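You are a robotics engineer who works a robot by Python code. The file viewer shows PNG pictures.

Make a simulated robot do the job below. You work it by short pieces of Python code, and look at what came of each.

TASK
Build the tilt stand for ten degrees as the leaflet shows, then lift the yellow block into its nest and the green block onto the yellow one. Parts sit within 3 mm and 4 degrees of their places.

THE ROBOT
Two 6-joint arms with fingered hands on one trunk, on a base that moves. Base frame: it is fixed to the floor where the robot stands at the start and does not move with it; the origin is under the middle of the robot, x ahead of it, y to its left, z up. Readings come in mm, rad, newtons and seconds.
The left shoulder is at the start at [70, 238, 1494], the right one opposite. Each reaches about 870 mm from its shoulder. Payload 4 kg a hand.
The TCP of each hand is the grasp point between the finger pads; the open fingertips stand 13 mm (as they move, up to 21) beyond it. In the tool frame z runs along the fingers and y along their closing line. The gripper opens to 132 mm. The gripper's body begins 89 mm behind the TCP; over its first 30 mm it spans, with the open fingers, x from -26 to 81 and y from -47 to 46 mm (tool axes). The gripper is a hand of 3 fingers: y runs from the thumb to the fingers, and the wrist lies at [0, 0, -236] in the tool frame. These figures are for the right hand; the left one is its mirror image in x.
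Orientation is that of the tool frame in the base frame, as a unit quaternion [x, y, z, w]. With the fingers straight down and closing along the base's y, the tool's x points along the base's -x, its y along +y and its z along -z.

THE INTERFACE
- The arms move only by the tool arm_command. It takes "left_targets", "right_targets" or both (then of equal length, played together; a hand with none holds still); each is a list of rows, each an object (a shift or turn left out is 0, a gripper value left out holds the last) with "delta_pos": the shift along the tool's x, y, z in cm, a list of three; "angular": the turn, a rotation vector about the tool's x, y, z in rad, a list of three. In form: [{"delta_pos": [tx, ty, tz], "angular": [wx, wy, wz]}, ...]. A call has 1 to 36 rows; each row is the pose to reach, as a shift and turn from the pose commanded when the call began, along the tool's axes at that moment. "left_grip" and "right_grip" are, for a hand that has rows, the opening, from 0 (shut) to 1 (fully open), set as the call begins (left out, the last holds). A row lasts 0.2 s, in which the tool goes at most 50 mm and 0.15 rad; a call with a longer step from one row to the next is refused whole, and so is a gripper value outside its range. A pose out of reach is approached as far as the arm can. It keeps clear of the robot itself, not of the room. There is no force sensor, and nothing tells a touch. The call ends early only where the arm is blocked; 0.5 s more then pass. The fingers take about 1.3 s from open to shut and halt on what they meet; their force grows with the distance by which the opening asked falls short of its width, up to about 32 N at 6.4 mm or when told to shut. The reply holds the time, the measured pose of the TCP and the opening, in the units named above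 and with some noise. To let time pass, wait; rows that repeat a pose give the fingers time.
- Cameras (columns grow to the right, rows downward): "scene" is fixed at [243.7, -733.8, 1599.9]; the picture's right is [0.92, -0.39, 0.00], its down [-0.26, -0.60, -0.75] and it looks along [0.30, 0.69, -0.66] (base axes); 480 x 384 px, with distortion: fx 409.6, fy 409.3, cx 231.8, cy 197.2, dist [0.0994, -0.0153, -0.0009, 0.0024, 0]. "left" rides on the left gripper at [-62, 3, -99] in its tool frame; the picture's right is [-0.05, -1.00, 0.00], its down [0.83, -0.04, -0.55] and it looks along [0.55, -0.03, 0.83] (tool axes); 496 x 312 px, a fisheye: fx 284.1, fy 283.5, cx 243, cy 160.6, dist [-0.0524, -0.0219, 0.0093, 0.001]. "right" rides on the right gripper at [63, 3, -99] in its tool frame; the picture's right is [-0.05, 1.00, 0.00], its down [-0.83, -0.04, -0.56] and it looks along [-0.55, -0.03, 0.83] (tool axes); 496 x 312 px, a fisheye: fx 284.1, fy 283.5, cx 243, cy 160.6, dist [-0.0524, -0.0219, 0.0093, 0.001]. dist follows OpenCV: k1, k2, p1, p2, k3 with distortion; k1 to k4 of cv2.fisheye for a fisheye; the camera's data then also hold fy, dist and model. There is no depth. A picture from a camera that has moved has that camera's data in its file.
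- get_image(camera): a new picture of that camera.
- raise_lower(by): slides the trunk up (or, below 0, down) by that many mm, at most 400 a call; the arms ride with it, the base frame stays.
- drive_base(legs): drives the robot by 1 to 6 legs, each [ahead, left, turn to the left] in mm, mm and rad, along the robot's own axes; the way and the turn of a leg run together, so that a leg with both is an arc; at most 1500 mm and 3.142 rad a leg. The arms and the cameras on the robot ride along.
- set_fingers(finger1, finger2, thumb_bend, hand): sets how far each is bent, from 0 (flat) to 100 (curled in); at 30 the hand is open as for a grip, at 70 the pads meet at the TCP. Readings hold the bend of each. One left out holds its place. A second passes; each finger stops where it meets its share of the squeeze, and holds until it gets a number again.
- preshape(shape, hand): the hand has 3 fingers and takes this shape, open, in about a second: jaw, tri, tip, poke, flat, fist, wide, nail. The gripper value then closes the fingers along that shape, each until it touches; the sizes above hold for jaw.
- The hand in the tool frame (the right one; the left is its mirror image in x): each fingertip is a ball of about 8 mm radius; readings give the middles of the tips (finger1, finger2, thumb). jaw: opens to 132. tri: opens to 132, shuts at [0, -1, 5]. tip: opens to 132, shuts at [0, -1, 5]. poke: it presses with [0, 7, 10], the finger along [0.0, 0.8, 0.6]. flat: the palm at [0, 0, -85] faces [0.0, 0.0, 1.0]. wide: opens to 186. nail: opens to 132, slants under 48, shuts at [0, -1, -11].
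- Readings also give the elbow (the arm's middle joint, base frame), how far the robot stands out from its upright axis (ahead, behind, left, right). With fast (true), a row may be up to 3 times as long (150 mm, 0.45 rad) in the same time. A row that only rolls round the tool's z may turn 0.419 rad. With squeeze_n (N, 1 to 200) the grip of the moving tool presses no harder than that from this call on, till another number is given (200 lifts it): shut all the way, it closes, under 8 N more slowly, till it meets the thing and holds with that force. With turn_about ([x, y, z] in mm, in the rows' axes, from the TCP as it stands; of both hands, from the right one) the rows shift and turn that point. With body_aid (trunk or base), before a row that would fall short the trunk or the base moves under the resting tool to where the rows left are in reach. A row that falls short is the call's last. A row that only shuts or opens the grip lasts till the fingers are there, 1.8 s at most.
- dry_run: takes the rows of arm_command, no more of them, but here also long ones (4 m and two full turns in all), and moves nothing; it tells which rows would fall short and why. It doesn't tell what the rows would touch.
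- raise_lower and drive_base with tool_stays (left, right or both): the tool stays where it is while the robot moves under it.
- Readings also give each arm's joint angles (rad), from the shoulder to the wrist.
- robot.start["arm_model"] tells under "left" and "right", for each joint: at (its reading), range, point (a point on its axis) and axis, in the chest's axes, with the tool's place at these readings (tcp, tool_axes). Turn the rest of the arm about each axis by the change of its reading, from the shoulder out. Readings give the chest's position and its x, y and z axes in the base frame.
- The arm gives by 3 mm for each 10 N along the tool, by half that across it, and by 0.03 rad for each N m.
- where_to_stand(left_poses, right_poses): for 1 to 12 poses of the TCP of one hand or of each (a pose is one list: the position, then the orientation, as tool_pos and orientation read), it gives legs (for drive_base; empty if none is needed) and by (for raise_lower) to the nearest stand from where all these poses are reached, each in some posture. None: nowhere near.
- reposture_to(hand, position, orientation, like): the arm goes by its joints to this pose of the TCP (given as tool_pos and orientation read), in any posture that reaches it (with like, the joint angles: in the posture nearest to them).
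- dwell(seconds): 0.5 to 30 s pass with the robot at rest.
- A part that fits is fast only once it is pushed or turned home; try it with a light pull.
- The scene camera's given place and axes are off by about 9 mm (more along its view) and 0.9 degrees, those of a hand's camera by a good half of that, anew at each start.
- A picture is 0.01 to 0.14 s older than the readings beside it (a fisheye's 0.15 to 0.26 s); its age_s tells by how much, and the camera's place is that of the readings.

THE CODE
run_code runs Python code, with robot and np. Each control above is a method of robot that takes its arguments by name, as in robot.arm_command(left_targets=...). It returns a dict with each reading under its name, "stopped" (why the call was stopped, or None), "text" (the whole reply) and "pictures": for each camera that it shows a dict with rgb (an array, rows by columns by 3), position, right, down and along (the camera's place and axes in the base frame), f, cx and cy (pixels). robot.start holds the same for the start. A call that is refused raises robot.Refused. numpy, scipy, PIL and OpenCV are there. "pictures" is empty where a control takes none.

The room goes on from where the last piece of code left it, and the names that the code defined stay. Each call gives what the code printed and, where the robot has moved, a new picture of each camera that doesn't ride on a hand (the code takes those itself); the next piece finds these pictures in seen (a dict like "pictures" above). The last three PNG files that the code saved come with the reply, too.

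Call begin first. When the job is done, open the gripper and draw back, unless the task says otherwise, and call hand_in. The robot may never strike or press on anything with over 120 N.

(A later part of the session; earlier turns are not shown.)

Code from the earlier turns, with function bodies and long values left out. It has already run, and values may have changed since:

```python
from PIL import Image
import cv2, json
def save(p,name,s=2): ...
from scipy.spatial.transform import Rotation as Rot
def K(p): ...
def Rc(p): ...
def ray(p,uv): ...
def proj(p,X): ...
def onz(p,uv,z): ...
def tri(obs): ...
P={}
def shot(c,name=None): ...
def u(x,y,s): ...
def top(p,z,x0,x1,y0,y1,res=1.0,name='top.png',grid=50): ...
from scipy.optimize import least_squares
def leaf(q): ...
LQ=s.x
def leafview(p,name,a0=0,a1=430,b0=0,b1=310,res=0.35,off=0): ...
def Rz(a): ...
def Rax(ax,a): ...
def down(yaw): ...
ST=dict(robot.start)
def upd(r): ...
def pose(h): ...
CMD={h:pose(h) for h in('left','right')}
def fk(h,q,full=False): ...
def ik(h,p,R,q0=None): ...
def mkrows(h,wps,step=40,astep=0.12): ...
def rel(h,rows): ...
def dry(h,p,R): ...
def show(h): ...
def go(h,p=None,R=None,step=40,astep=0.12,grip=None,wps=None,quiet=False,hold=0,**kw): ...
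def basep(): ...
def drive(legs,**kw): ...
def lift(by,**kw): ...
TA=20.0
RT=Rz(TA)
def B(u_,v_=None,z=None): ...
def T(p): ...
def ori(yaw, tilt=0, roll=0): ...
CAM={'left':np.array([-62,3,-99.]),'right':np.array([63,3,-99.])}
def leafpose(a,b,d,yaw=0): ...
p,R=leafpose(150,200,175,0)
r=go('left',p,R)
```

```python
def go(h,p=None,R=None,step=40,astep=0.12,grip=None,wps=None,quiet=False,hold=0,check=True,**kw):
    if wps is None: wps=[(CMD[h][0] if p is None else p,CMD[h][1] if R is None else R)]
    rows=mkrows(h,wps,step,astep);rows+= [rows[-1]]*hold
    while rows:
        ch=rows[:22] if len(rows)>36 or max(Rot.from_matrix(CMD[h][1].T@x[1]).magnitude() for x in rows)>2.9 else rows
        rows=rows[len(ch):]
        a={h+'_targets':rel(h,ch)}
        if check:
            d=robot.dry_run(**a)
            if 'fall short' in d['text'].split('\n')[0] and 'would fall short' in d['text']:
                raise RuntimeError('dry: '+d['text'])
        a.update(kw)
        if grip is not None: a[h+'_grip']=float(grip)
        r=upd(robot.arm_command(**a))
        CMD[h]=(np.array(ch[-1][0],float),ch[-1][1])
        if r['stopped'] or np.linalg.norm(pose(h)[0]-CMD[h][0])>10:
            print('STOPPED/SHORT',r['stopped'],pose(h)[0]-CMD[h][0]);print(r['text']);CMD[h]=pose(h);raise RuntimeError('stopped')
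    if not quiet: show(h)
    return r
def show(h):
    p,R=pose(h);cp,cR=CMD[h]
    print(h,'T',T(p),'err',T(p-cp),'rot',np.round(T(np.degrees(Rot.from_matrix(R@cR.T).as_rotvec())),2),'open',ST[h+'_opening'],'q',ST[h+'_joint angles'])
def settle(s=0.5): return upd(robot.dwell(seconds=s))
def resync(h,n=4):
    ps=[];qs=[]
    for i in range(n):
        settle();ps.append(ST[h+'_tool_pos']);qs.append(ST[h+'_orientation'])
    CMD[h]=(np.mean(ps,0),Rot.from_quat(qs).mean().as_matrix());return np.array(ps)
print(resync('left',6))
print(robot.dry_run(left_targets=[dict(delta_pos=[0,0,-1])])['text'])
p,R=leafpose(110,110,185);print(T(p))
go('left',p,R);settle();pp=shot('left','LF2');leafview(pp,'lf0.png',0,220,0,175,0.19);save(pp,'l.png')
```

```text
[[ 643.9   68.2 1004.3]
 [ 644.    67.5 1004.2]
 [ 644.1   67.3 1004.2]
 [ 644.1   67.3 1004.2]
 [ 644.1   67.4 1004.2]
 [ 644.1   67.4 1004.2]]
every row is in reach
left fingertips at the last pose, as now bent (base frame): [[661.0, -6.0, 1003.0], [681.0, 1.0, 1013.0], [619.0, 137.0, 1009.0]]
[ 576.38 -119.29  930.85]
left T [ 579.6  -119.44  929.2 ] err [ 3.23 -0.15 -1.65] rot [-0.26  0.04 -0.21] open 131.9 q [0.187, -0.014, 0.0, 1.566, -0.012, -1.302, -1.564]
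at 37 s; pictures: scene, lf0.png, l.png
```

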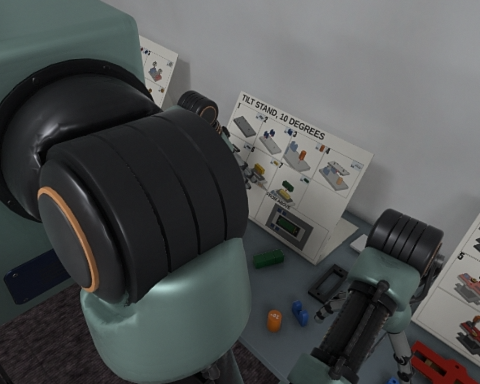

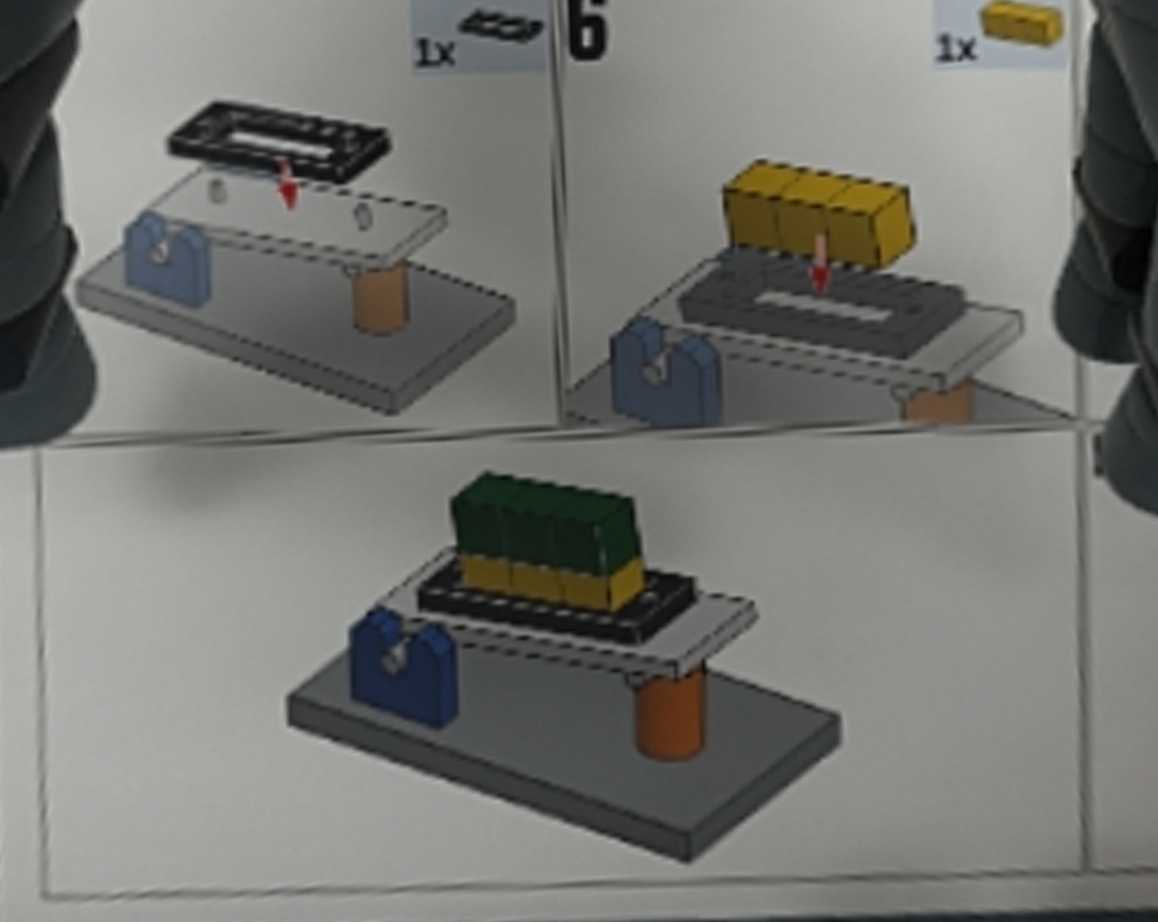

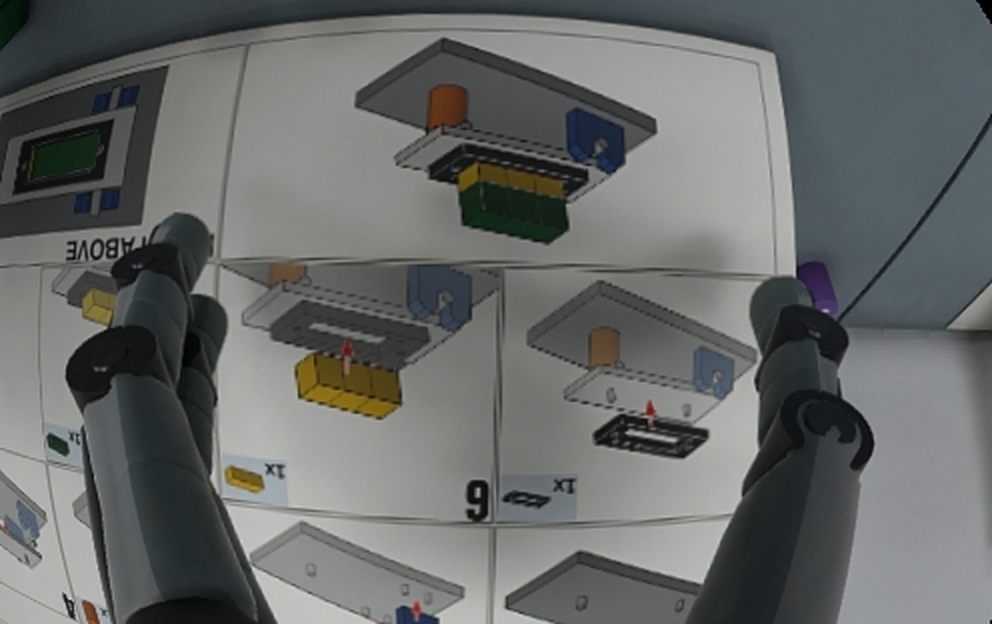

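```python
go('left',B(480,-112,1060),ori(-180,25))
resync('right',2)
go('right',B(480,-640,1110),ori(0,25))
lift(-70)
drive([[0,-205,0]])
print(T(ST['left_tool_pos']),T(ST['right_tool_pos']),T(ST['chest position']))
resync('left',2)
p,R=leafpose(315,215,175);go('left',p,R);settle();pp=shot('left','LF3');leafview(pp,'lf0.png',205,430,160,305,0.17)
p,R=leafpose(300,105,185);go('left',p,R);settle();pp=shot('left','LF4');leafview(pp,'lf1.png',200,420,0,175,0.17)
```

```text
left T [ 483.89 -113.12 1058.2 ] err [ 3.89 -1.12 -1.8 ] rot [ 0.13  0.24 -0.16] open 131.9 q [0.038, -0.007, 0.0, 2.182, -0.012, -1.785, -1.573]
right T [ 478.23 -640.92 1107.5 ] err [-1.77 -0.92 -2.5 ] rot [-0.05  0.04 -0.08] open 131.9 q [0.117, 0.363, 0.0, 2.241, 0.363, -1.878, -1.342]
chest [119.5, -325.3, 1354.4]
base [183.8, -518.6, 0.34] chest [187.8, -516.8, 1354.9]
[ 481.54 -317.23  989.5 ] [ 476.97 -847.01 1037.2 ] [  -0.28 -549.86 1354.9 ]
left T [ 639.   -323.78 1016.8 ] err [0.31 0.19 0.8 ] rot [ 0.3   0.31 -0.33] open 131.9 q [0.51, -0.017, 0.0, 1.621, -0.024, -1.686, -1.569]
left T [ 573.93 -311.05  927.4 ] err [ 0.02 -1.76  0.85] rot [-0.01  0.03 -0.28] open 131.9 q [0.209, 0.026, 0.0, 1.758, 0.024, -1.517, -1.56]
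at 49 s; pictures: scene, lf0.png, lf1.png
```

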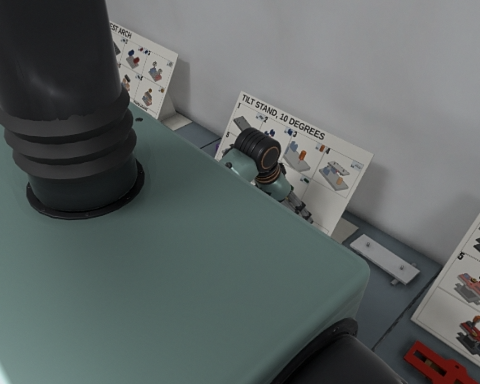

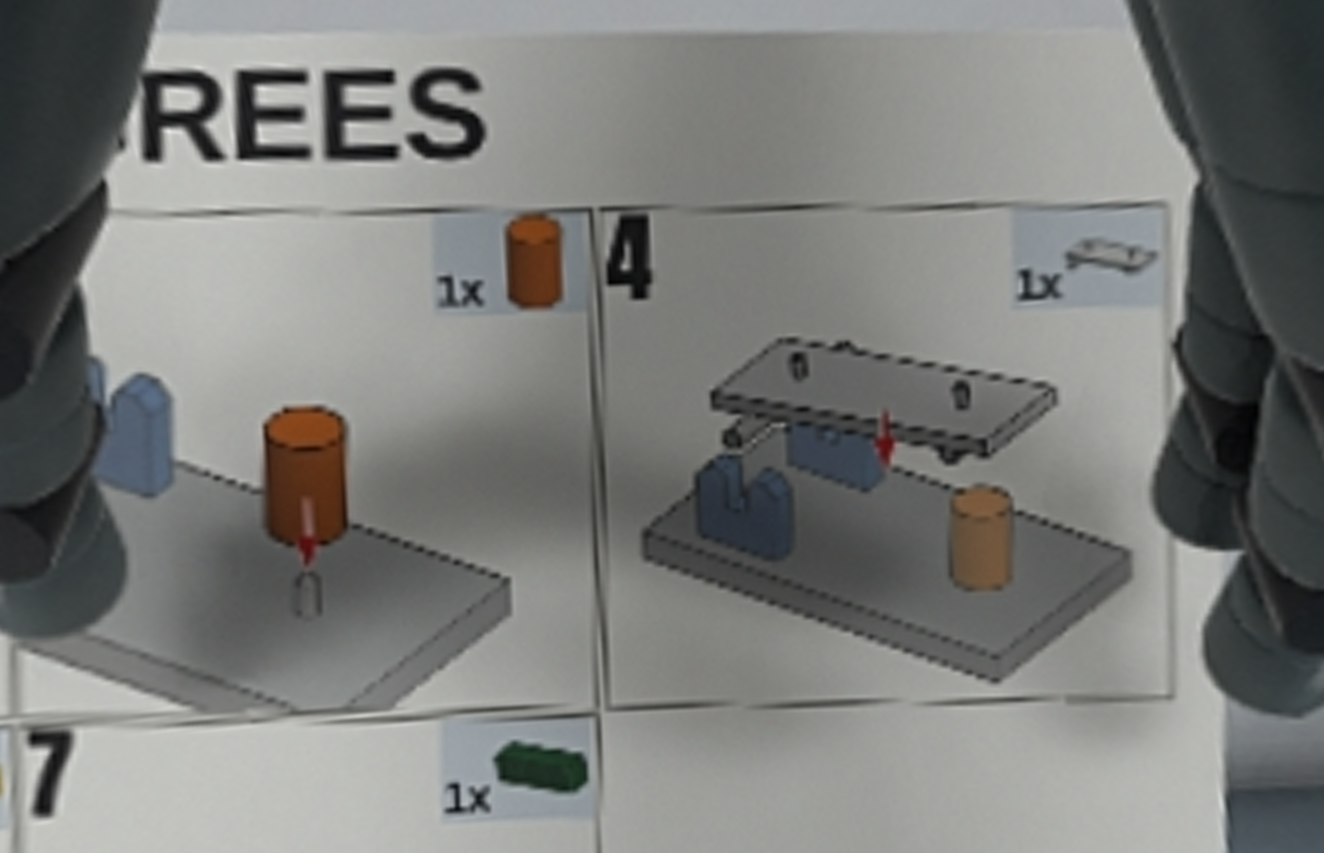

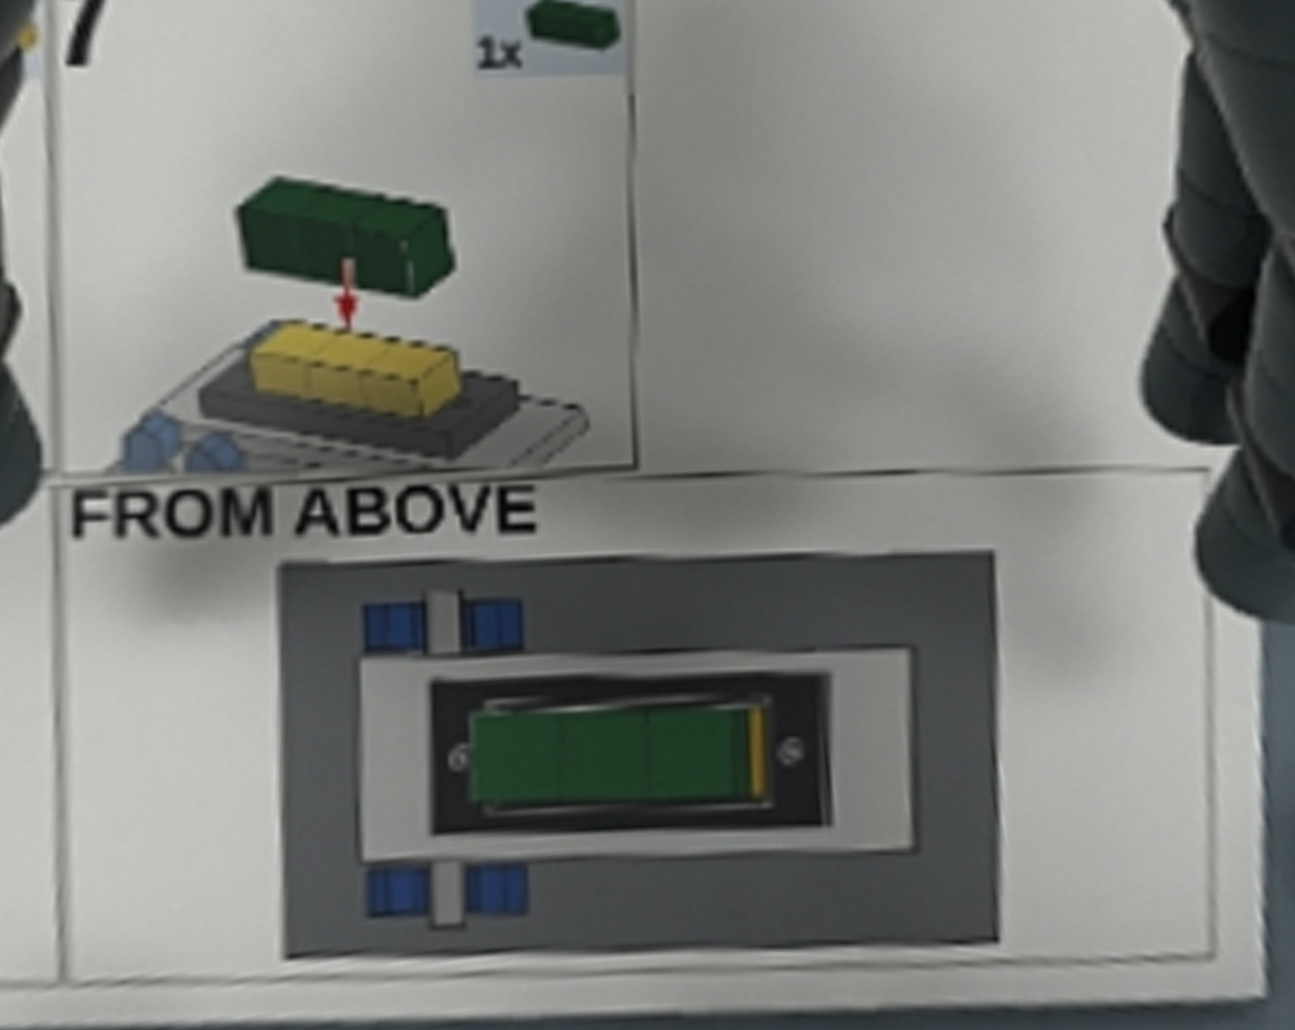

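```python
AL={'left':np.array([.55,-.03,.83]),'right':np.array([-.55,-.03,.83])}
def lookpose(h,tgt,d,R):
    al=R@AL[h];al/=np.linalg.norm(al);c=np.array(tgt)-al*d;return c-R@CAM[h],R
def handpts(h,p,R):
    s=1 if h=='right' else -1
    pts=[[x,y,z] for x in(-28,28) for y in(-84,82) for z in(-138,15)]+[[s*95,y,z] for y in(-30,30) for z in(-80,-150)]+[[x,y,-236] for x in(-60,60) for y in(-60,60)]
    return np.array(pts)@R.T+p
def clear(h,p,R):
    A,ex,ey,_=leaf(LQ);n=np.cross(ex,ey);X=handpts(h,p,R)
    return float(((X-A)@n).min()),float(X[:,2].min()-800)
A_,ex_,ey_,_=leaf(LQ)
views=[]
for (a,b,d,yaw,tilt,roll) in [(280,150,270,-180,25,0),(270,150,250,-230,30,-5),(270,150,260,-250,45,0),(280,160,230,-180,5,0),(280,130,230,-180,48,0),(300,150,260,-130,30,0),(330,150,260,-90,50,0),(330,150,260,-90,45,-20),(290,150,280,-40,62,0),(290,160,290,0,65,0),(300,150,250,-140,20,-20),(200,150,270,-180,25,22),(380,150,270,-180,25,-22),(240,120,240,-220,15,15)]:
    p,R=lookpose('left',A_+a*ex_+b*ey_,d,ori(yaw,tilt,roll))
    q0=list(ST['left_joint angles']);q0[6]=-1.56+np.radians(yaw+180)
    q,e=ik('left',p,R,q0);print((yaw,tilt,roll),T(p),np.round(clear('left',p,R)),q,round(e,1));views.append((p,R))
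```

```text
(-180, 25, 0) [ 524.81 -291.84 1010.32] [125. 185.] [ 0.2   0.12  0.    2.06  0.12 -1.82 -1.5 ] 0.0
(-230, 30, -5) [ 559.6  -212.06  996.91] [ 61. 146.] [ 0.18  0.52  0.    1.89  0.57 -1.49 -2.28] 0.0
(-250, 45, 0) [ 550.85 -201.72  993.2 ] [ 86. 121.] [-0.06  0.58  0.    2.03  0.4  -1.13 -2.51] 0.0
(-180, 5, 0) [ 589.26 -290.63 1028.18] [ 75. 211.] [ 0.64  0.08  0.    1.5   0.07 -2.01 -1.57] 11.3
(-180, 48, 0) [ 534.42 -290.64  929.45] [83. 99.] [-0.16  0.11  0.    2.    0.06 -1.   -1.5 ] 0.0
(-130, 30, 0) [ 555.96 -372.29 1010.47] [ 74. 156.] [ 0.22 -0.26  0.    1.98 -0.25 -1.66 -0.79] 0.0
(-90, 50, 0) [ 569.98 -418.26 1012.27] [ 87. 138.] [ 0.   -0.4   0.    2.03 -0.23 -1.15 -0.21] 14.7
(-90, 45, -20) [ 562.52 -373.11 1034.26] [ 90. 158.] [ 0.09  0.12  0.    2.08  0.44 -1.37 -0.  ] 0.0
(-40, 62, 0) [ 573.33 -352.07 1061.72] [119. 188.] [-0.06 -0.22  0.    2.17 -0.12 -1.02  0.74] 0.0
(0, 65, 0) [ 574.28 -290.97 1090.76] [134. 259.] [-0.04  0.16  0.    2.23  0.06 -1.05  1.69] 0.0
(-140, 20, -20) [ 563.73 -318.51 1027.37] [ 82. 173.] [ 0.38  0.29  0.    1.8   0.65 -1.79 -0.71] 0.0
(-180, 25, 22) [ 529.47 -258.65 1000.27] [ 91. 148.] [ 0.19 -0.14  0.    1.97 -0.53 -1.7  -1.67] 0.0
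(-180, 25, -22) [ 527.92 -344.28 1003.75] [ 94. 151.] [ 0.19  0.27  0.    1.97  0.64 -1.66 -1.41] 0.0
(-220, 15, 15) [ 558.77 -232.2   997.21] [ 63. 153.] [ 0.4   0.08  0.    1.76 -0.2  -1.88 -2.33] 0.0
at 49 s; pictures: none, as the robot has not moved
```

```python
def shot(c,name=None):
    r=robot.get_image(camera=c);p=r['pictures'][c]
    if c!='scene':
        p['tp'],p['tR']=pose(c);p['cmd']=CMD[c];p['tips']=np.array(ST[c+'_fingertips']);p['hand']=c;p['q']=ST[c+'_joint angles']
    if name: P[name]=p
    return p
views[3]=lookpose('left',A_+280*ex_+150*ey_,235,ori(-180,11,0))
CAL=[]
for i in [0,1,2,13,3,4,11,12,10,5,7,8,9]:
    p,R=views[i]
    mc=min(min(clear('left',pp,RR)) for pp,RR in mkrows('left',[(p,R)]))
    if mc<35: print('skip clearance',i,mc);continue
    try: go('left',p,R)
    except RuntimeError as e: print(i,str(e)[:200]);continue
    settle(0.7);CAL.append(shot('left','C%d'%i))
ims=[c['rgb'] for c in CAL]
while len(ims)%3: ims.append(ims[0]*0)
Image.fromarray(np.vstack([np.hstack(ims[i:i+3]) for i in range(0,len(ims),3)])).save('m.png')
for c in CAL: print(c['tR'].T@(c['position']-c['tp']), np.round(c['tR'].T@c['along'],4),np.round(c['tR'].T@c['right'],4))
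```

```text
left T [ 522.5  -292.12 1009.1 ] err [-2.31 -0.28 -1.22] rot [-0.1   0.02  0.16] open 131.9 q [0.185, 0.124, 0.0, 2.075, 0.119, -1.819, -1.497]
left T [ 560.13 -210.36  998.3 ] err [0.53 1.7  1.39] rot [-0.22  0.02 -0.1 ] open 131.9 q [0.169, 0.539, 0.0, 1.901, 0.588, -1.485, -2.274]
left T [ 552.99 -203.08  994.4 ] err [ 2.14 -1.36  1.2 ] rot [ 0.32  0.1  -0.34] open 131.9 q [-0.07, 0.588, 0.0, 2.039, 0.407, -1.131, -2.508]
left T [ 558.01 -233.43  997.3 ] err [-0.75 -1.23  0.09] rot [0.03 0.01 0.11] open 131.9 q [0.386, 0.082, 0.0, 1.766, -0.19, -1.885, -2.325]
left T [ 572.21 -291.49 1013.8 ] err [ 0.22 -0.7  -1.26] rot [ 0.37 -0.02  0.17] open 131.9 q [0.501, 0.079, 0.0, 1.689, 0.072, -1.997, -1.552]
left T [ 533.16 -290.9   928.7 ] err [-1.26 -0.26 -0.75] rot [ 0.13  0.05 -0.15] open 131.9 q [-0.173, 0.119, 0.0, 2.002, 0.07, -0.988, -1.504]
left T [ 529.46 -261.88  999.  ] err [-0.01 -3.23 -1.27] rot [ 0.15  0.24 -0.17] open 131.9 q [0.183, -0.145, 0.0, 1.984, -0.534, -1.696, -1.679]
left T [ 528.19 -343.15 1002.7 ] err [ 0.27  1.13 -1.05] rot [-0.05 -0.26  0.21] open 131.9 q [0.173, 0.281, 0.0, 1.988, 0.649, -1.648, -1.405]
left T [ 563.66 -319.66 1026.8 ] err [-0.06 -1.15 -0.57] rot [ 0.02 -0.05 -0.07] open 131.9 q [0.377, 0.29, 0.0, 1.815, 0.653, -1.787, -0.707]
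5 dry: left hand would fall short: row 4 (row 4: the arm would meet the robot's body; short by 8.0 mm and 0.052 rad; no clear posture reaches the last pose from here; it does with the base -100.0 mm ahe
left T [ 562.1  -374.54 1035.3 ] err [-0.42 -1.43  1.04] rot [-0.09 -0.03  0.16] open 131.9 q [0.08, 0.126, 0.0, 2.089, 0.445, -1.365, 0.005]
8 dry: left hand would fall short: row 8 (row 8: the arm would meet the robot's body; short by 4.0 mm and 0.087 rad; the last pose is in reach with the trunk moved by 100.0 mm; with body_aid the robot l
left T [ 574.35 -290.88 1089.7 ] err [ 0.07  0.09 -1.06] rot [ 0.12 -0.04  0.17] open 131.9 q [-0.052, 0.161, 0.0, 2.234, 0.058, -1.042, 1.695]
[-63.96   3.4  -99.17] [ 0.56 -0.03  0.83] [-0.05 -1.   -0.  ]
[-62.09   4.09 -97.98] [ 0.56 -0.03  0.83] [-0.05 -1.    0.  ]
[-65.15   4.04 -99.02] [ 0.55 -0.03  0.83] [-0.05 -1.    0.  ]
[-61.74   3.86 -99.76] [ 0.55 -0.03  0.83] [-0.05 -1.   -0.  ]
[ -61.75    3.02 -100.02] [ 0.55 -0.03  0.83] [-0.05 -1.   -0.  ]
[-63.34   2.8  -98.77] [ 0.55 -0.03  0.83] [-0.05 -1.    0.  ]
[-61.9    1.76 -99.28] [ 0.55 -0.03  0.83] [-0.05 -1.   -0.  ]
[-64.56   3.2  -97.11] [ 0.56 -0.03  0.83] [-0.05 -1.   -0.  ]
[-61.73   3.1  -99.03] [ 0.55 -0.03  0.83] [-0.05 -1.   -0.  ]
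[-60.46   3.13 -98.45] [ 0.55 -0.03  0.83] [-0.05 -1.   -0.  ]
[-62.88   2.19 -97.99] [ 0.55 -0.03  0.83] [-0.05 -1.    0.  ]
at 77 s; pictures: scene, m.png
```

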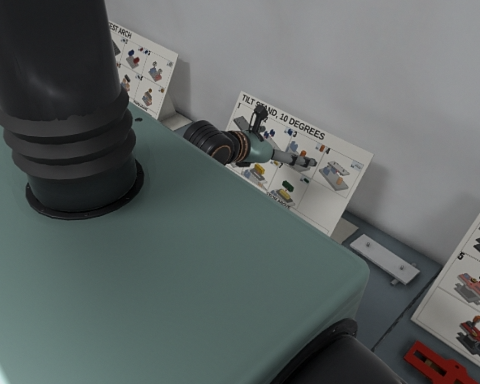

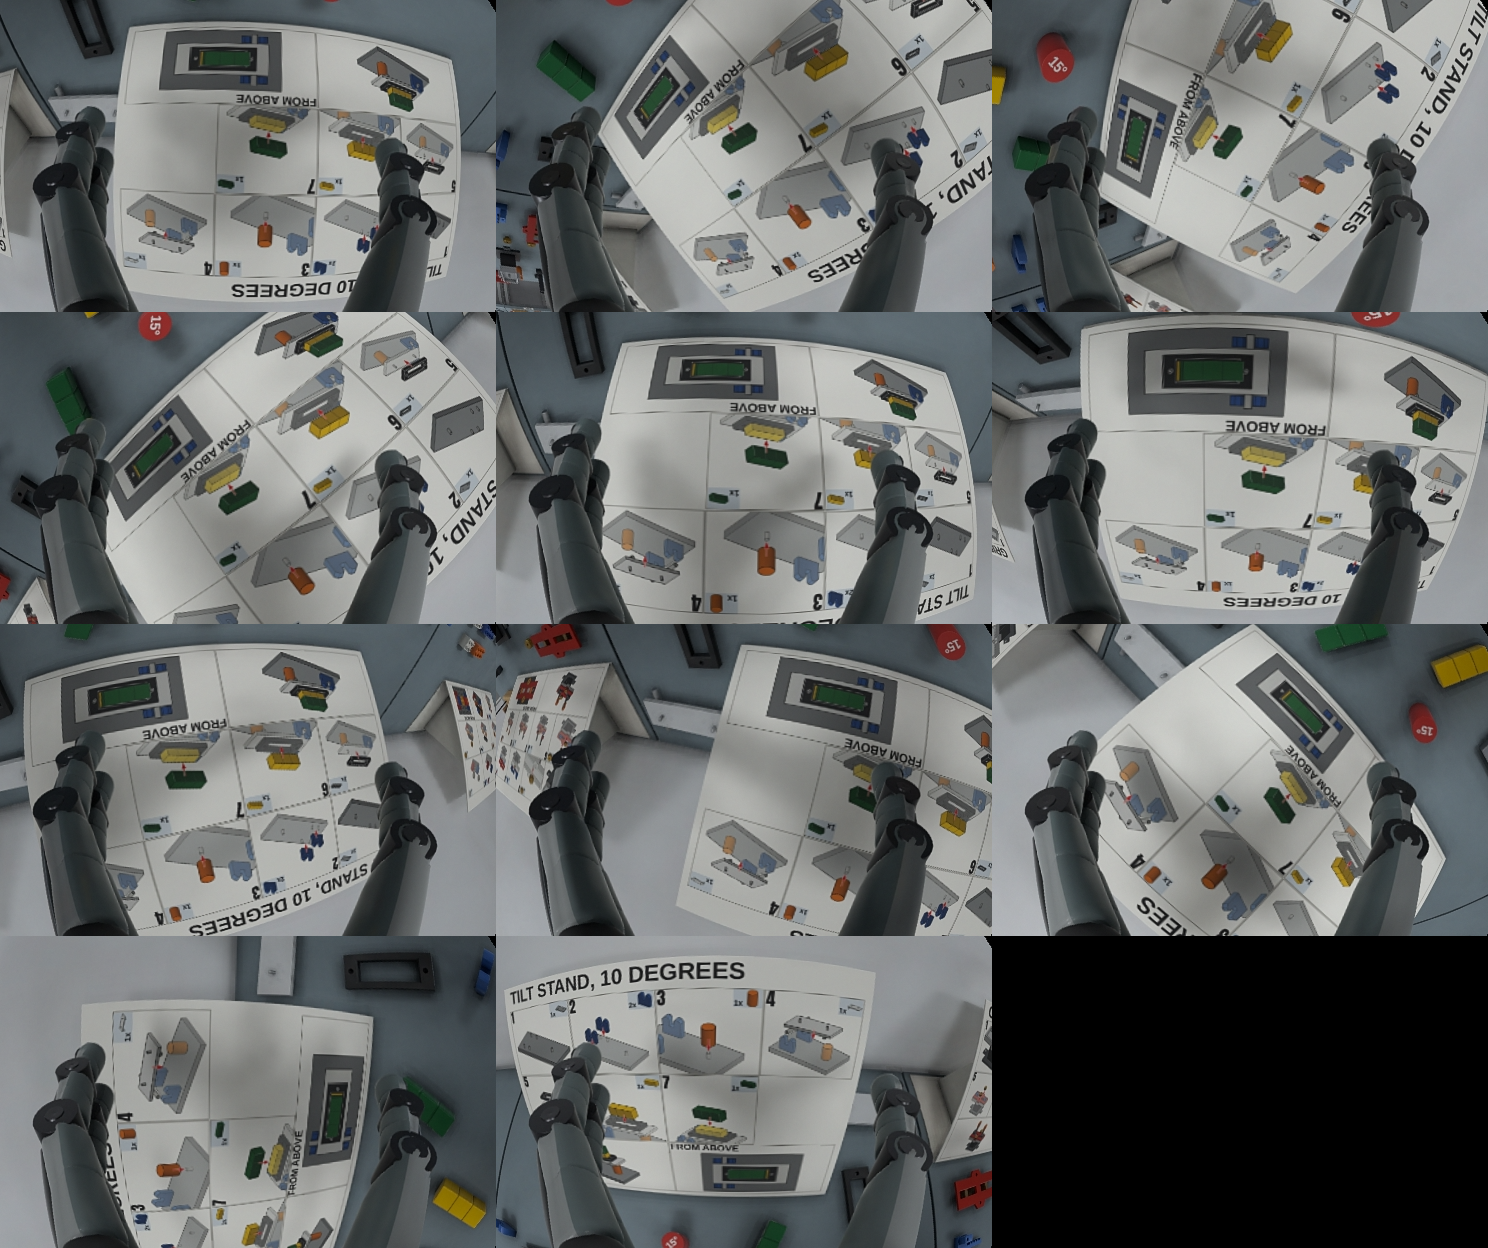

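```python
FM=np.full((312,496),255,np.uint8)
cv2.fillPoly(FM,[np.array([(28,311),(28,170),(50,120),(78,100),(110,105),(120,160),(115,240),(145,311)])],0)
cv2.fillPoly(FM,[np.array([(335,311),(370,215),(368,140),(400,132),(430,160),(443,215),(432,311)])],0)
def rect(p,res=0.6,mask=FM):
    A,ex,ey,_=leaf(LQ)
    a=np.arange(-10,436,res);b=np.arange(310,-10,-res);Bb,Aa=np.meshgrid(b,a,indexing='ij')
    Pw=A+Aa.reshape(-1,1)*ex+Bb.reshape(-1,1)*ey
    uv=proj(p,Pw).reshape(len(b),len(a),2).astype(np.float32)
    g=cv2.cvtColor(p['rgb'],cv2.COLOR_RGB2GRAY)
    return cv2.remap(g,uv[...,0],uv[...,1],cv2.INTER_CUBIC),cv2.remap(mask,uv[...,0],uv[...,1],cv2.INTER_NEAREST),uv
def tracks(VS,masks,refs):
    RS=[rect(p,mask=m) for p,m in zip(VS,masks)];obs=[];npt=0;used=np.full(RS[0][0].shape,255,np.uint8);h=13;w=20
    for ri in refs:
        g,m,uv=RS[ri];mm=cv2.erode(m,np.ones((31,31),np.uint8))&used;mm[:38]=0;mm[-38:]=0;mm[:,:38]=0;mm[:,-38:]=0
        fs=cv2.goodFeaturesToTrack(g,150,0.04,16,mask=mm,blockSize=9)
        if fs is None: continue
        for x,y in fs.reshape(-1,2).astype(int):
            t=g[y-h:y+h+1,x-h:x+h+1];o=[]
            for j,(g2,m2,uv2) in enumerate(RS):
                sc=cv2.matchTemplate(g2[y-h-w:y+h+w+1,x-h-w:x+h+w+1],t,cv2.TM_CCOEFF_NORMED)
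                _,mx,_,(i0,j0)=cv2.minMaxLoc(sc)
                if mx<0.88 or min(i0,j0)<1 or max(i0,j0)>2*w-1: continue
                xx,yy=x+i0-w,y+j0-w
                if m2[yy-h:yy+h+1,xx-h:xx+h+1].min()==0: continue
                dx=.5*(sc[j0,i0-1]-sc[j0,i0+1])/(sc[j0,i0-1]-2*mx+sc[j0,i0+1]);dy=.5*(sc[j0-1,i0]-sc[j0+1,i0])/(sc[j0-1,i0]-2*mx+sc[j0+1,i0])
                px=uv2[yy,xx]+dx*(uv2[yy,xx+1]-uv2[yy,xx-1])/2+dy*(uv2[yy+1,xx]-uv2[yy-1,xx])/2
                o.append((j,npt,px[0],px[1]))
            if len(o)>=4: obs+=o;npt+=1;cv2.circle(used,(int(x),int(y)),14,0,-1)
    return np.array(obs),npt
VS=CAL+[P['LF3'],P['LF4']]
obs,npt=tracks(VS,[FM]*len(VS),[0,6,4,10]);print(len(obs),npt,np.bincount(obs[:,0].astype(int)))
def setpose(p,pos,R):
    q=dict(p);q['position']=np.array(pos);q['right'],q['down'],q['along']=R.T;return q
def corr(p,he):
    R=Rc(p);return setpose(p,p['position']+R@he[:3],R@Rot.from_rotvec(he[3:6]).as_matrix())
from scipy.sparse import lil_matrix
def BA(VS,obs,npt,sp=1.0,sr=0.003):
    nv=len(VS);vi=obs[:,0].astype(int);pi=obs[:,1].astype(int)
    A,ex,ey,_=leaf(LQ);n=np.cross(ex,ey)
    ab=np.zeros((npt,2))
    for k in range(npt):
        o=obs[pi==k][0];p=VS[int(o[0])];d=ray(p,o[2:])[0];X=p['position']+d*((A-p['position'])@n)/(d@n);ab[k]=(X-A)@ex,(X-A)@ey
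    def cams(x): return [corr(corr(VS[j],x[9+6*j:15+6*j]),x[:6]) for j in range(nv)]
    def pts(x):
        ab=x[9+6*nv:].reshape(-1,2);return A+ab[:,:1]*ex+ab[:,1:]*ey+(x[6]+x[7]*(ab[:,:1]-210)+x[8]*(ab[:,1:]-150))*n
    def f(x):
        X=pts(x);r=np.zeros((len(obs),2))
        for j,c in enumerate(cams(x)):
            m=vi==j;r[m]=proj(c,X[pi[m]])-obs[m,2:]
        return np.r_[r.ravel()/0.25,(x[9:9+6*nv].reshape(-1,6)/np.array([sp]*3+[sr]*3)).ravel()]
    x0=np.r_[np.zeros(9+6*nv),ab.ravel()]
    s=least_squares(f,x0,loss='soft_l1',x_scale='jac',max_nfev=25)
    r=s.fun[:2*len(obs)]*.25;print('rms px',r.std(),np.median(abs(r)))
    cov=np.linalg.inv(s.jac.T@s.jac);print('HE',s.x[:3],np.degrees(s.x[3:6]),'sd',np.sqrt(np.diag(cov))[:3],np.degrees(np.sqrt(np.diag(cov))[3:6]),'plane',s.x[6],np.degrees(s.x[7:9]))
    d=s.x[9:9+6*nv].reshape(-1,6);print(np.c_[d[:,:3],np.degrees(d[:,3:])])
    return s.x,cams(s.x),pts(s.x)
x_,cams_,pts_=BA(VS,obs,npt)
for c,p in zip(cams_[:len(CAL)],CAL):
    print('vs read',p['tR'].T@(c['position']-p['tp']),'vs cmd',p['cmd'][1].T@(c['position']-p['cmd'][0]))
```

```text
1922 237 [176 157 152 166 160 166 195 105 115 130 163 129 108]
rms px 0.60004704176903 0.054325308604575184
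HE [ 0.38 -1.18 -1.75] [-0.36 -0.13  0.07] sd [0.52 0.68 2.45] [0.12 0.12 0.2 ] plane 1.0136877837697784 [-0.93  0.48]
[[-0.47  0.28  1.71  0.06  0.09 -0.06]
 [ 0.73 -1.65 -0.62 -0.14 -0.06 -0.07]
 [-0.29 -0.1  -0.09 -0.15 -0.11 -0.11]
 [ 1.16 -0.19  0.29 -0.02 -0.24 -0.03]
 [ 0.34 -0.89  0.36 -0.09 -0.1  -0.04]
 [-0.39 -0.6   0.28 -0.14  0.11  0.11]
 [-1.43 -0.48 -0.12  0.05 -0.02  0.1 ]
 [ 1.75  2.46 -0.45 -0.11 -0.01  0.07]
 [-0.12  0.3   0.65 -0.3  -0.03  0.02]
 [-0.19 -0.87 -0.23 -0.5   0.13  0.01]
 [ 0.22 -0.6  -0.5  -0.5  -0.24  0.03]
 [ 0.05 -1.75 -0.62  0.02  0.01  0.04]
 [ 0.79 -0.08 -0.74 -0.03 -0.04 -0.02]]
vs read [-64.72   3.53 -98.71] vs cmd [-65.86   3.76 -98.94]
vs read [-65.82   3.17 -98.36] vs cmd [-66.31   1.64 -99.34]
vs read [-67.24   4.06 -99.84] vs cmd [-65.18   1.92 -99.14]
vs read [ -63.76    2.42 -100.22] vs cmd [-63.24   2.3  -98.76]
vs read [ -64.28    2.43 -100.03] vs cmd [-64.32   3.66 -98.76]
vs read [-65.63   2.94 -99.01] vs cmd [-67.27   2.72 -99.23]
vs read [-64.25   2.93 -99.92] vs cmd [ -64.73    5.88 -100.11]
vs read [-64.83   1.07 -99.65] vs cmd [-64.35   1.27 -99.13]
vs read [-63.09   2.91 -99.46] vs cmd [-64.2    3.39 -98.54]
vs read [-63.27   3.09 -98.94] vs cmd [-64.71   3.2  -99.35]
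vs read [-65.64   1.73 -98.85] vs cmd [-64.55   1.57 -98.44]
at 77 s; pictures: none, as the robot has not moved
```

```python
HE={'left':x_[:6].copy(),'right':np.zeros(6)}
def C(p): return corr(p,HE[p.get('hand','left')])
def topT(p,z,u0,u1,v0,v1,res=0.5,name='top.png',grid=50):
    q=setpose(p,T(p['position']),RT.T@Rc(p));return top(q,z,u0,u1,v0,v1,res,name,grid)
go('left',wps=[(B(520,-290,1050),ori(-90,40)),(B(500,-310,1000),ori(-180,15)),(B(480,-360,960),ori(-235,0,-15))])
settle();a=shot('left','V1');save(a,'l.png');topT(C(a),800,300,850,-700,-150,0.5)
go('left',B(440,-300,930),ori(-180,-10,0));settle();a=shot('left','V2');save(a,'l2.png')
```

```text
Traceback (most recent call last):
  File "code17", line 6, in <module>
    go('left',wps=[(B(520,-290,1050),ori(-90,40)),(B(500,-310,1000),ori(-180,15)),(B(480,-360,960),ori(-235,0,-15))])
    ~~^^^^^^^^^^^^^^^^^^^^^^^^^^^^^^^^^^^^^^^^^^^^^^^^^^^^^^^^^^^^^^^^^^^^^^^^^^^^^^^^^^^^^^^^^^^^^^^^^^^^^^^^^^^^^^^
  File "code12", line 12, in go
    raise RuntimeError('dry: '+d['text'])
RuntimeError: dry: left hand would fall short: row 13, 14, 15 (row 13: joint 5 at its end (1 is at the shoulder); short by 7.0 mm and 0.105 rad; the last pose is in reach with the trunk moved by 50.0 mm; with body_aid the robot looks for a place from which the rows are in reach)
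left fingertips at the last pose, as now bent (base frame): [[522.0, -228.0, 963.0], [542.0, -242.0, 968.0], [618.0, -116.0, 945.0]]
at 81 s; pictures: scene
```

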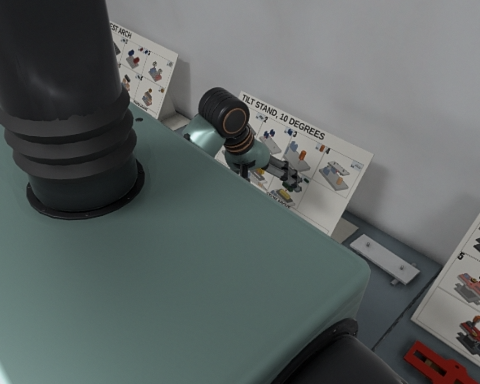

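```python
_lift=lift
def lift(by,**kw):
    old={h:CMD[h] for h in CMD};z0=ST['trunk travel left (down, up)'][1]
    r=upd(robot.raise_lower(by=by,**kw));dz=z0-ST['trunk travel left (down, up)'][1]
    if r['stopped']: print('STOPPED',r['text'])
    for h in CMD:
        st=kw.get('tool_stays') in(h,'both');CMD[h]=(old[h][0]+np.array([0,0,0 if st else dz]),old[h][1])
    print('chest',T(ST['chest position']));return r
lift(70)
go('left',wps=[(B(500,-310,1000),ori(-180,15)),(B(480,-360,960),ori(-235,0,-15))])
settle();a=shot('left','V1');save(a,'l.png');topT(C(a),800,300,850,-700,-150,0.5)
go('left',B(440,-300,920),ori(-180,-5,0));settle();a=shot('left','V2');save(a,'l2.png')
```

```text
chest [  -0.29 -549.01 1421.6 ]
left T [ 481.17 -359.77  959.7 ] err [ 1.17  0.23 -0.3 ] rot [0.25 0.03 0.03] open 131.9 q [0.225, 0.056, 0.0, 1.674, 0.328, -1.883, -2.431]
left T [ 440.31 -300.41  918.8 ] err [ 0.31 -0.41 -1.2 ] rot [ 0.06 -0.01 -0.17] open 131.9 q [0.143, 0.052, 0.0, 1.669, 0.054, -1.897, -1.557]
at 89 s; pictures: scene, l.png, top.png, l2.png
```

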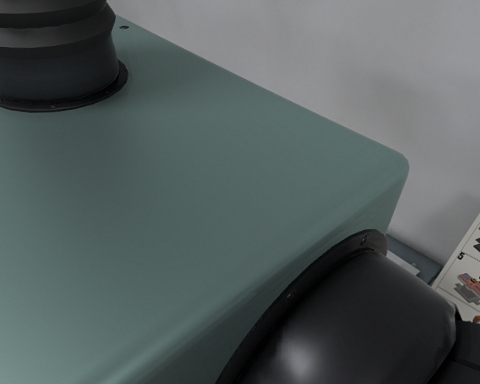

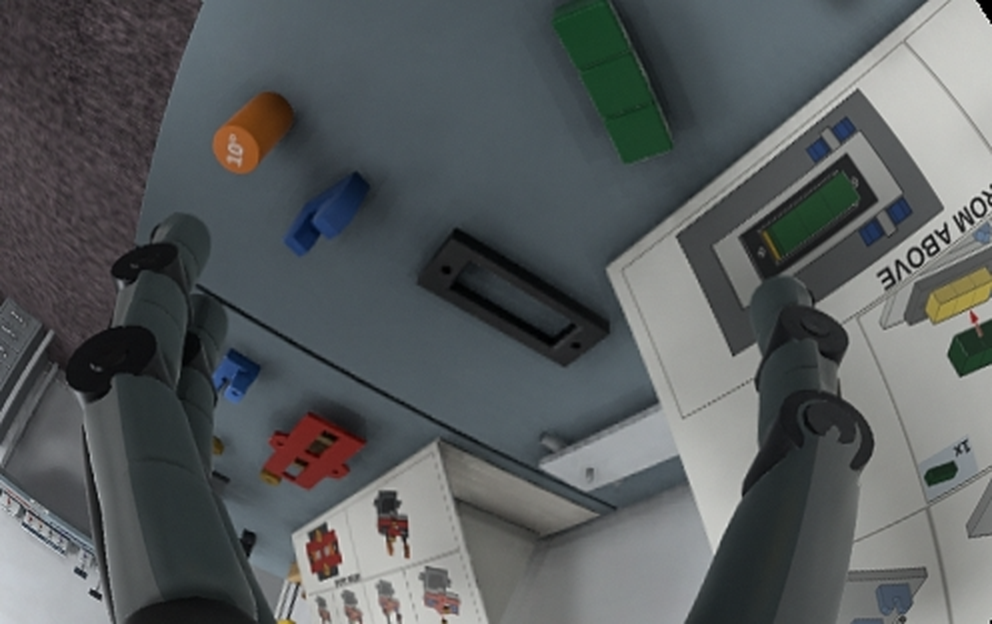

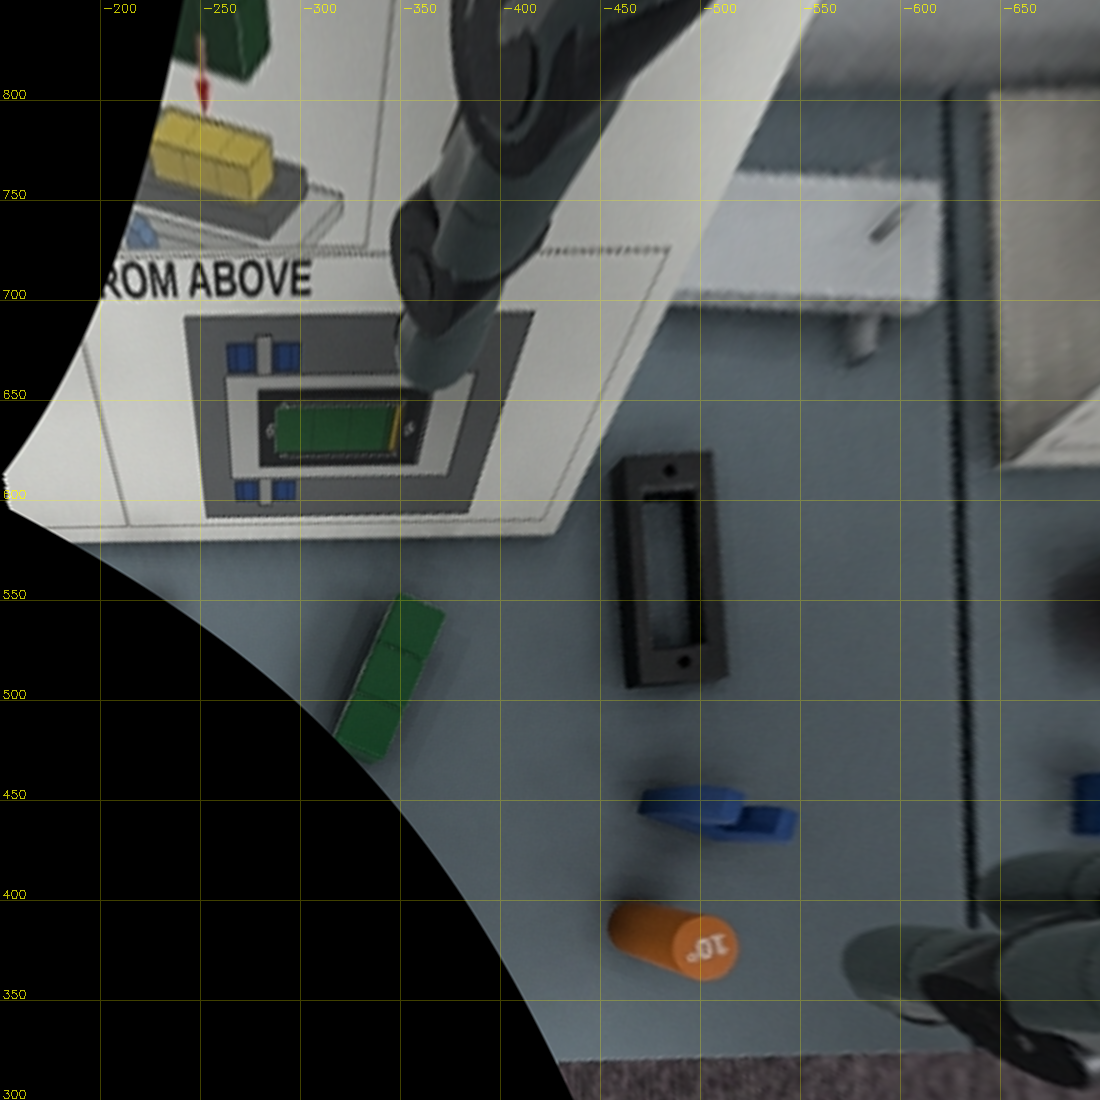

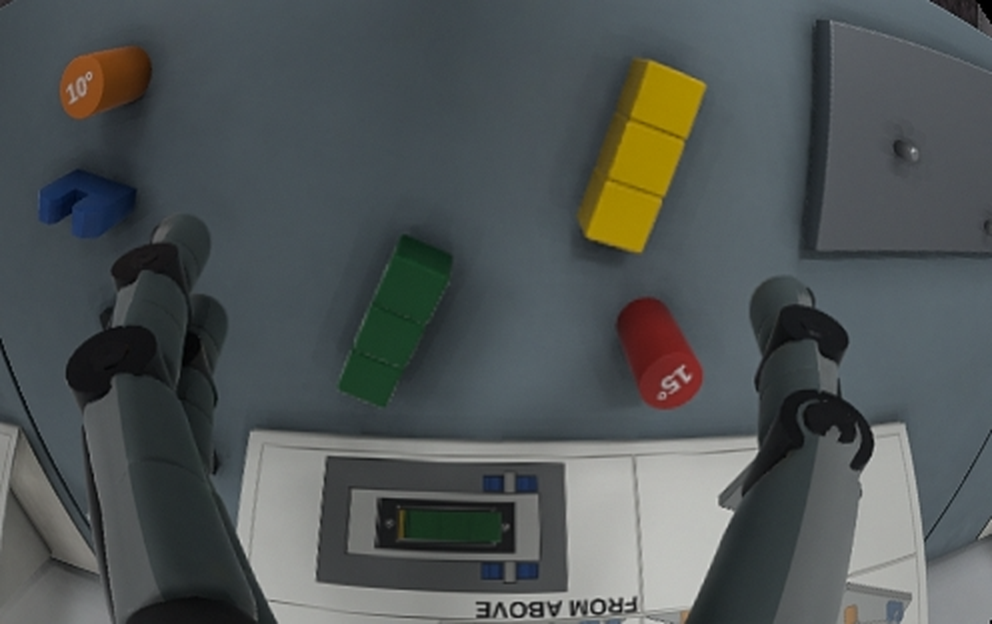

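```python
def grip(h,g,**kw):
    r=upd(robot.arm_command(**{h+'_targets':[dict(delta_pos=[0,0,0])],h+'_grip':float(g)},**kw))
    if r['stopped']: print(r['text'])
    print('open',ST[h+'_opening'],ST[h+'_bend'],ST[h+'_fingertips']);return r
def mosaic(ps,name='m.png',n=2,s=1.5):
    ims=[c['rgb'] if isinstance(c,dict) else c for c in ps]
    while len(ims)%n: ims.append(ims[0]*0)
    im=Image.fromarray(np.vstack([np.hstack(ims[i:i+n]) for i in range(0,len(ims),n)]));im.resize((int(im.width*s),int(im.height*s)),Image.LANCZOS).save(name)
G=[]
for g in(0.6,0.35,0.2,0.1,0.0):
    grip('left',g);settle();G.append(shot('left'))
mosaic(G)
```

```text
open 77.2 [46.0, 46.0, 47.0] [[-11.5, 46.9, 4.9], [12.3, 48.0, 5.4], [0.3, -48.0, 4.4]]
open 45.7 [56.0, 56.0, 56.0] [[-11.9, 31.2, 4.6], [12.3, 31.0, 5.0], [-0.3, -30.6, 4.3]]
open 26.4 [62.0, 62.0, 61.0] [[-11.3, 21.0, 5.8], [12.5, 20.3, 6.1], [0.4, -21.9, 3.8]]
open 13.6 [69.0, 69.0, 67.0] [[-12.1, 11.1, 2.7], [12.3, 10.8, 2.9], [0.4, -11.2, 2.5]]
open 0.0 [73.0, 73.0, 71.0] [[-11.7, 2.1, 4.1], [12.1, 2.2, 3.5], [0.2, -1.5, 2.1]]
at 99 s; pictures: scene, m.png
```

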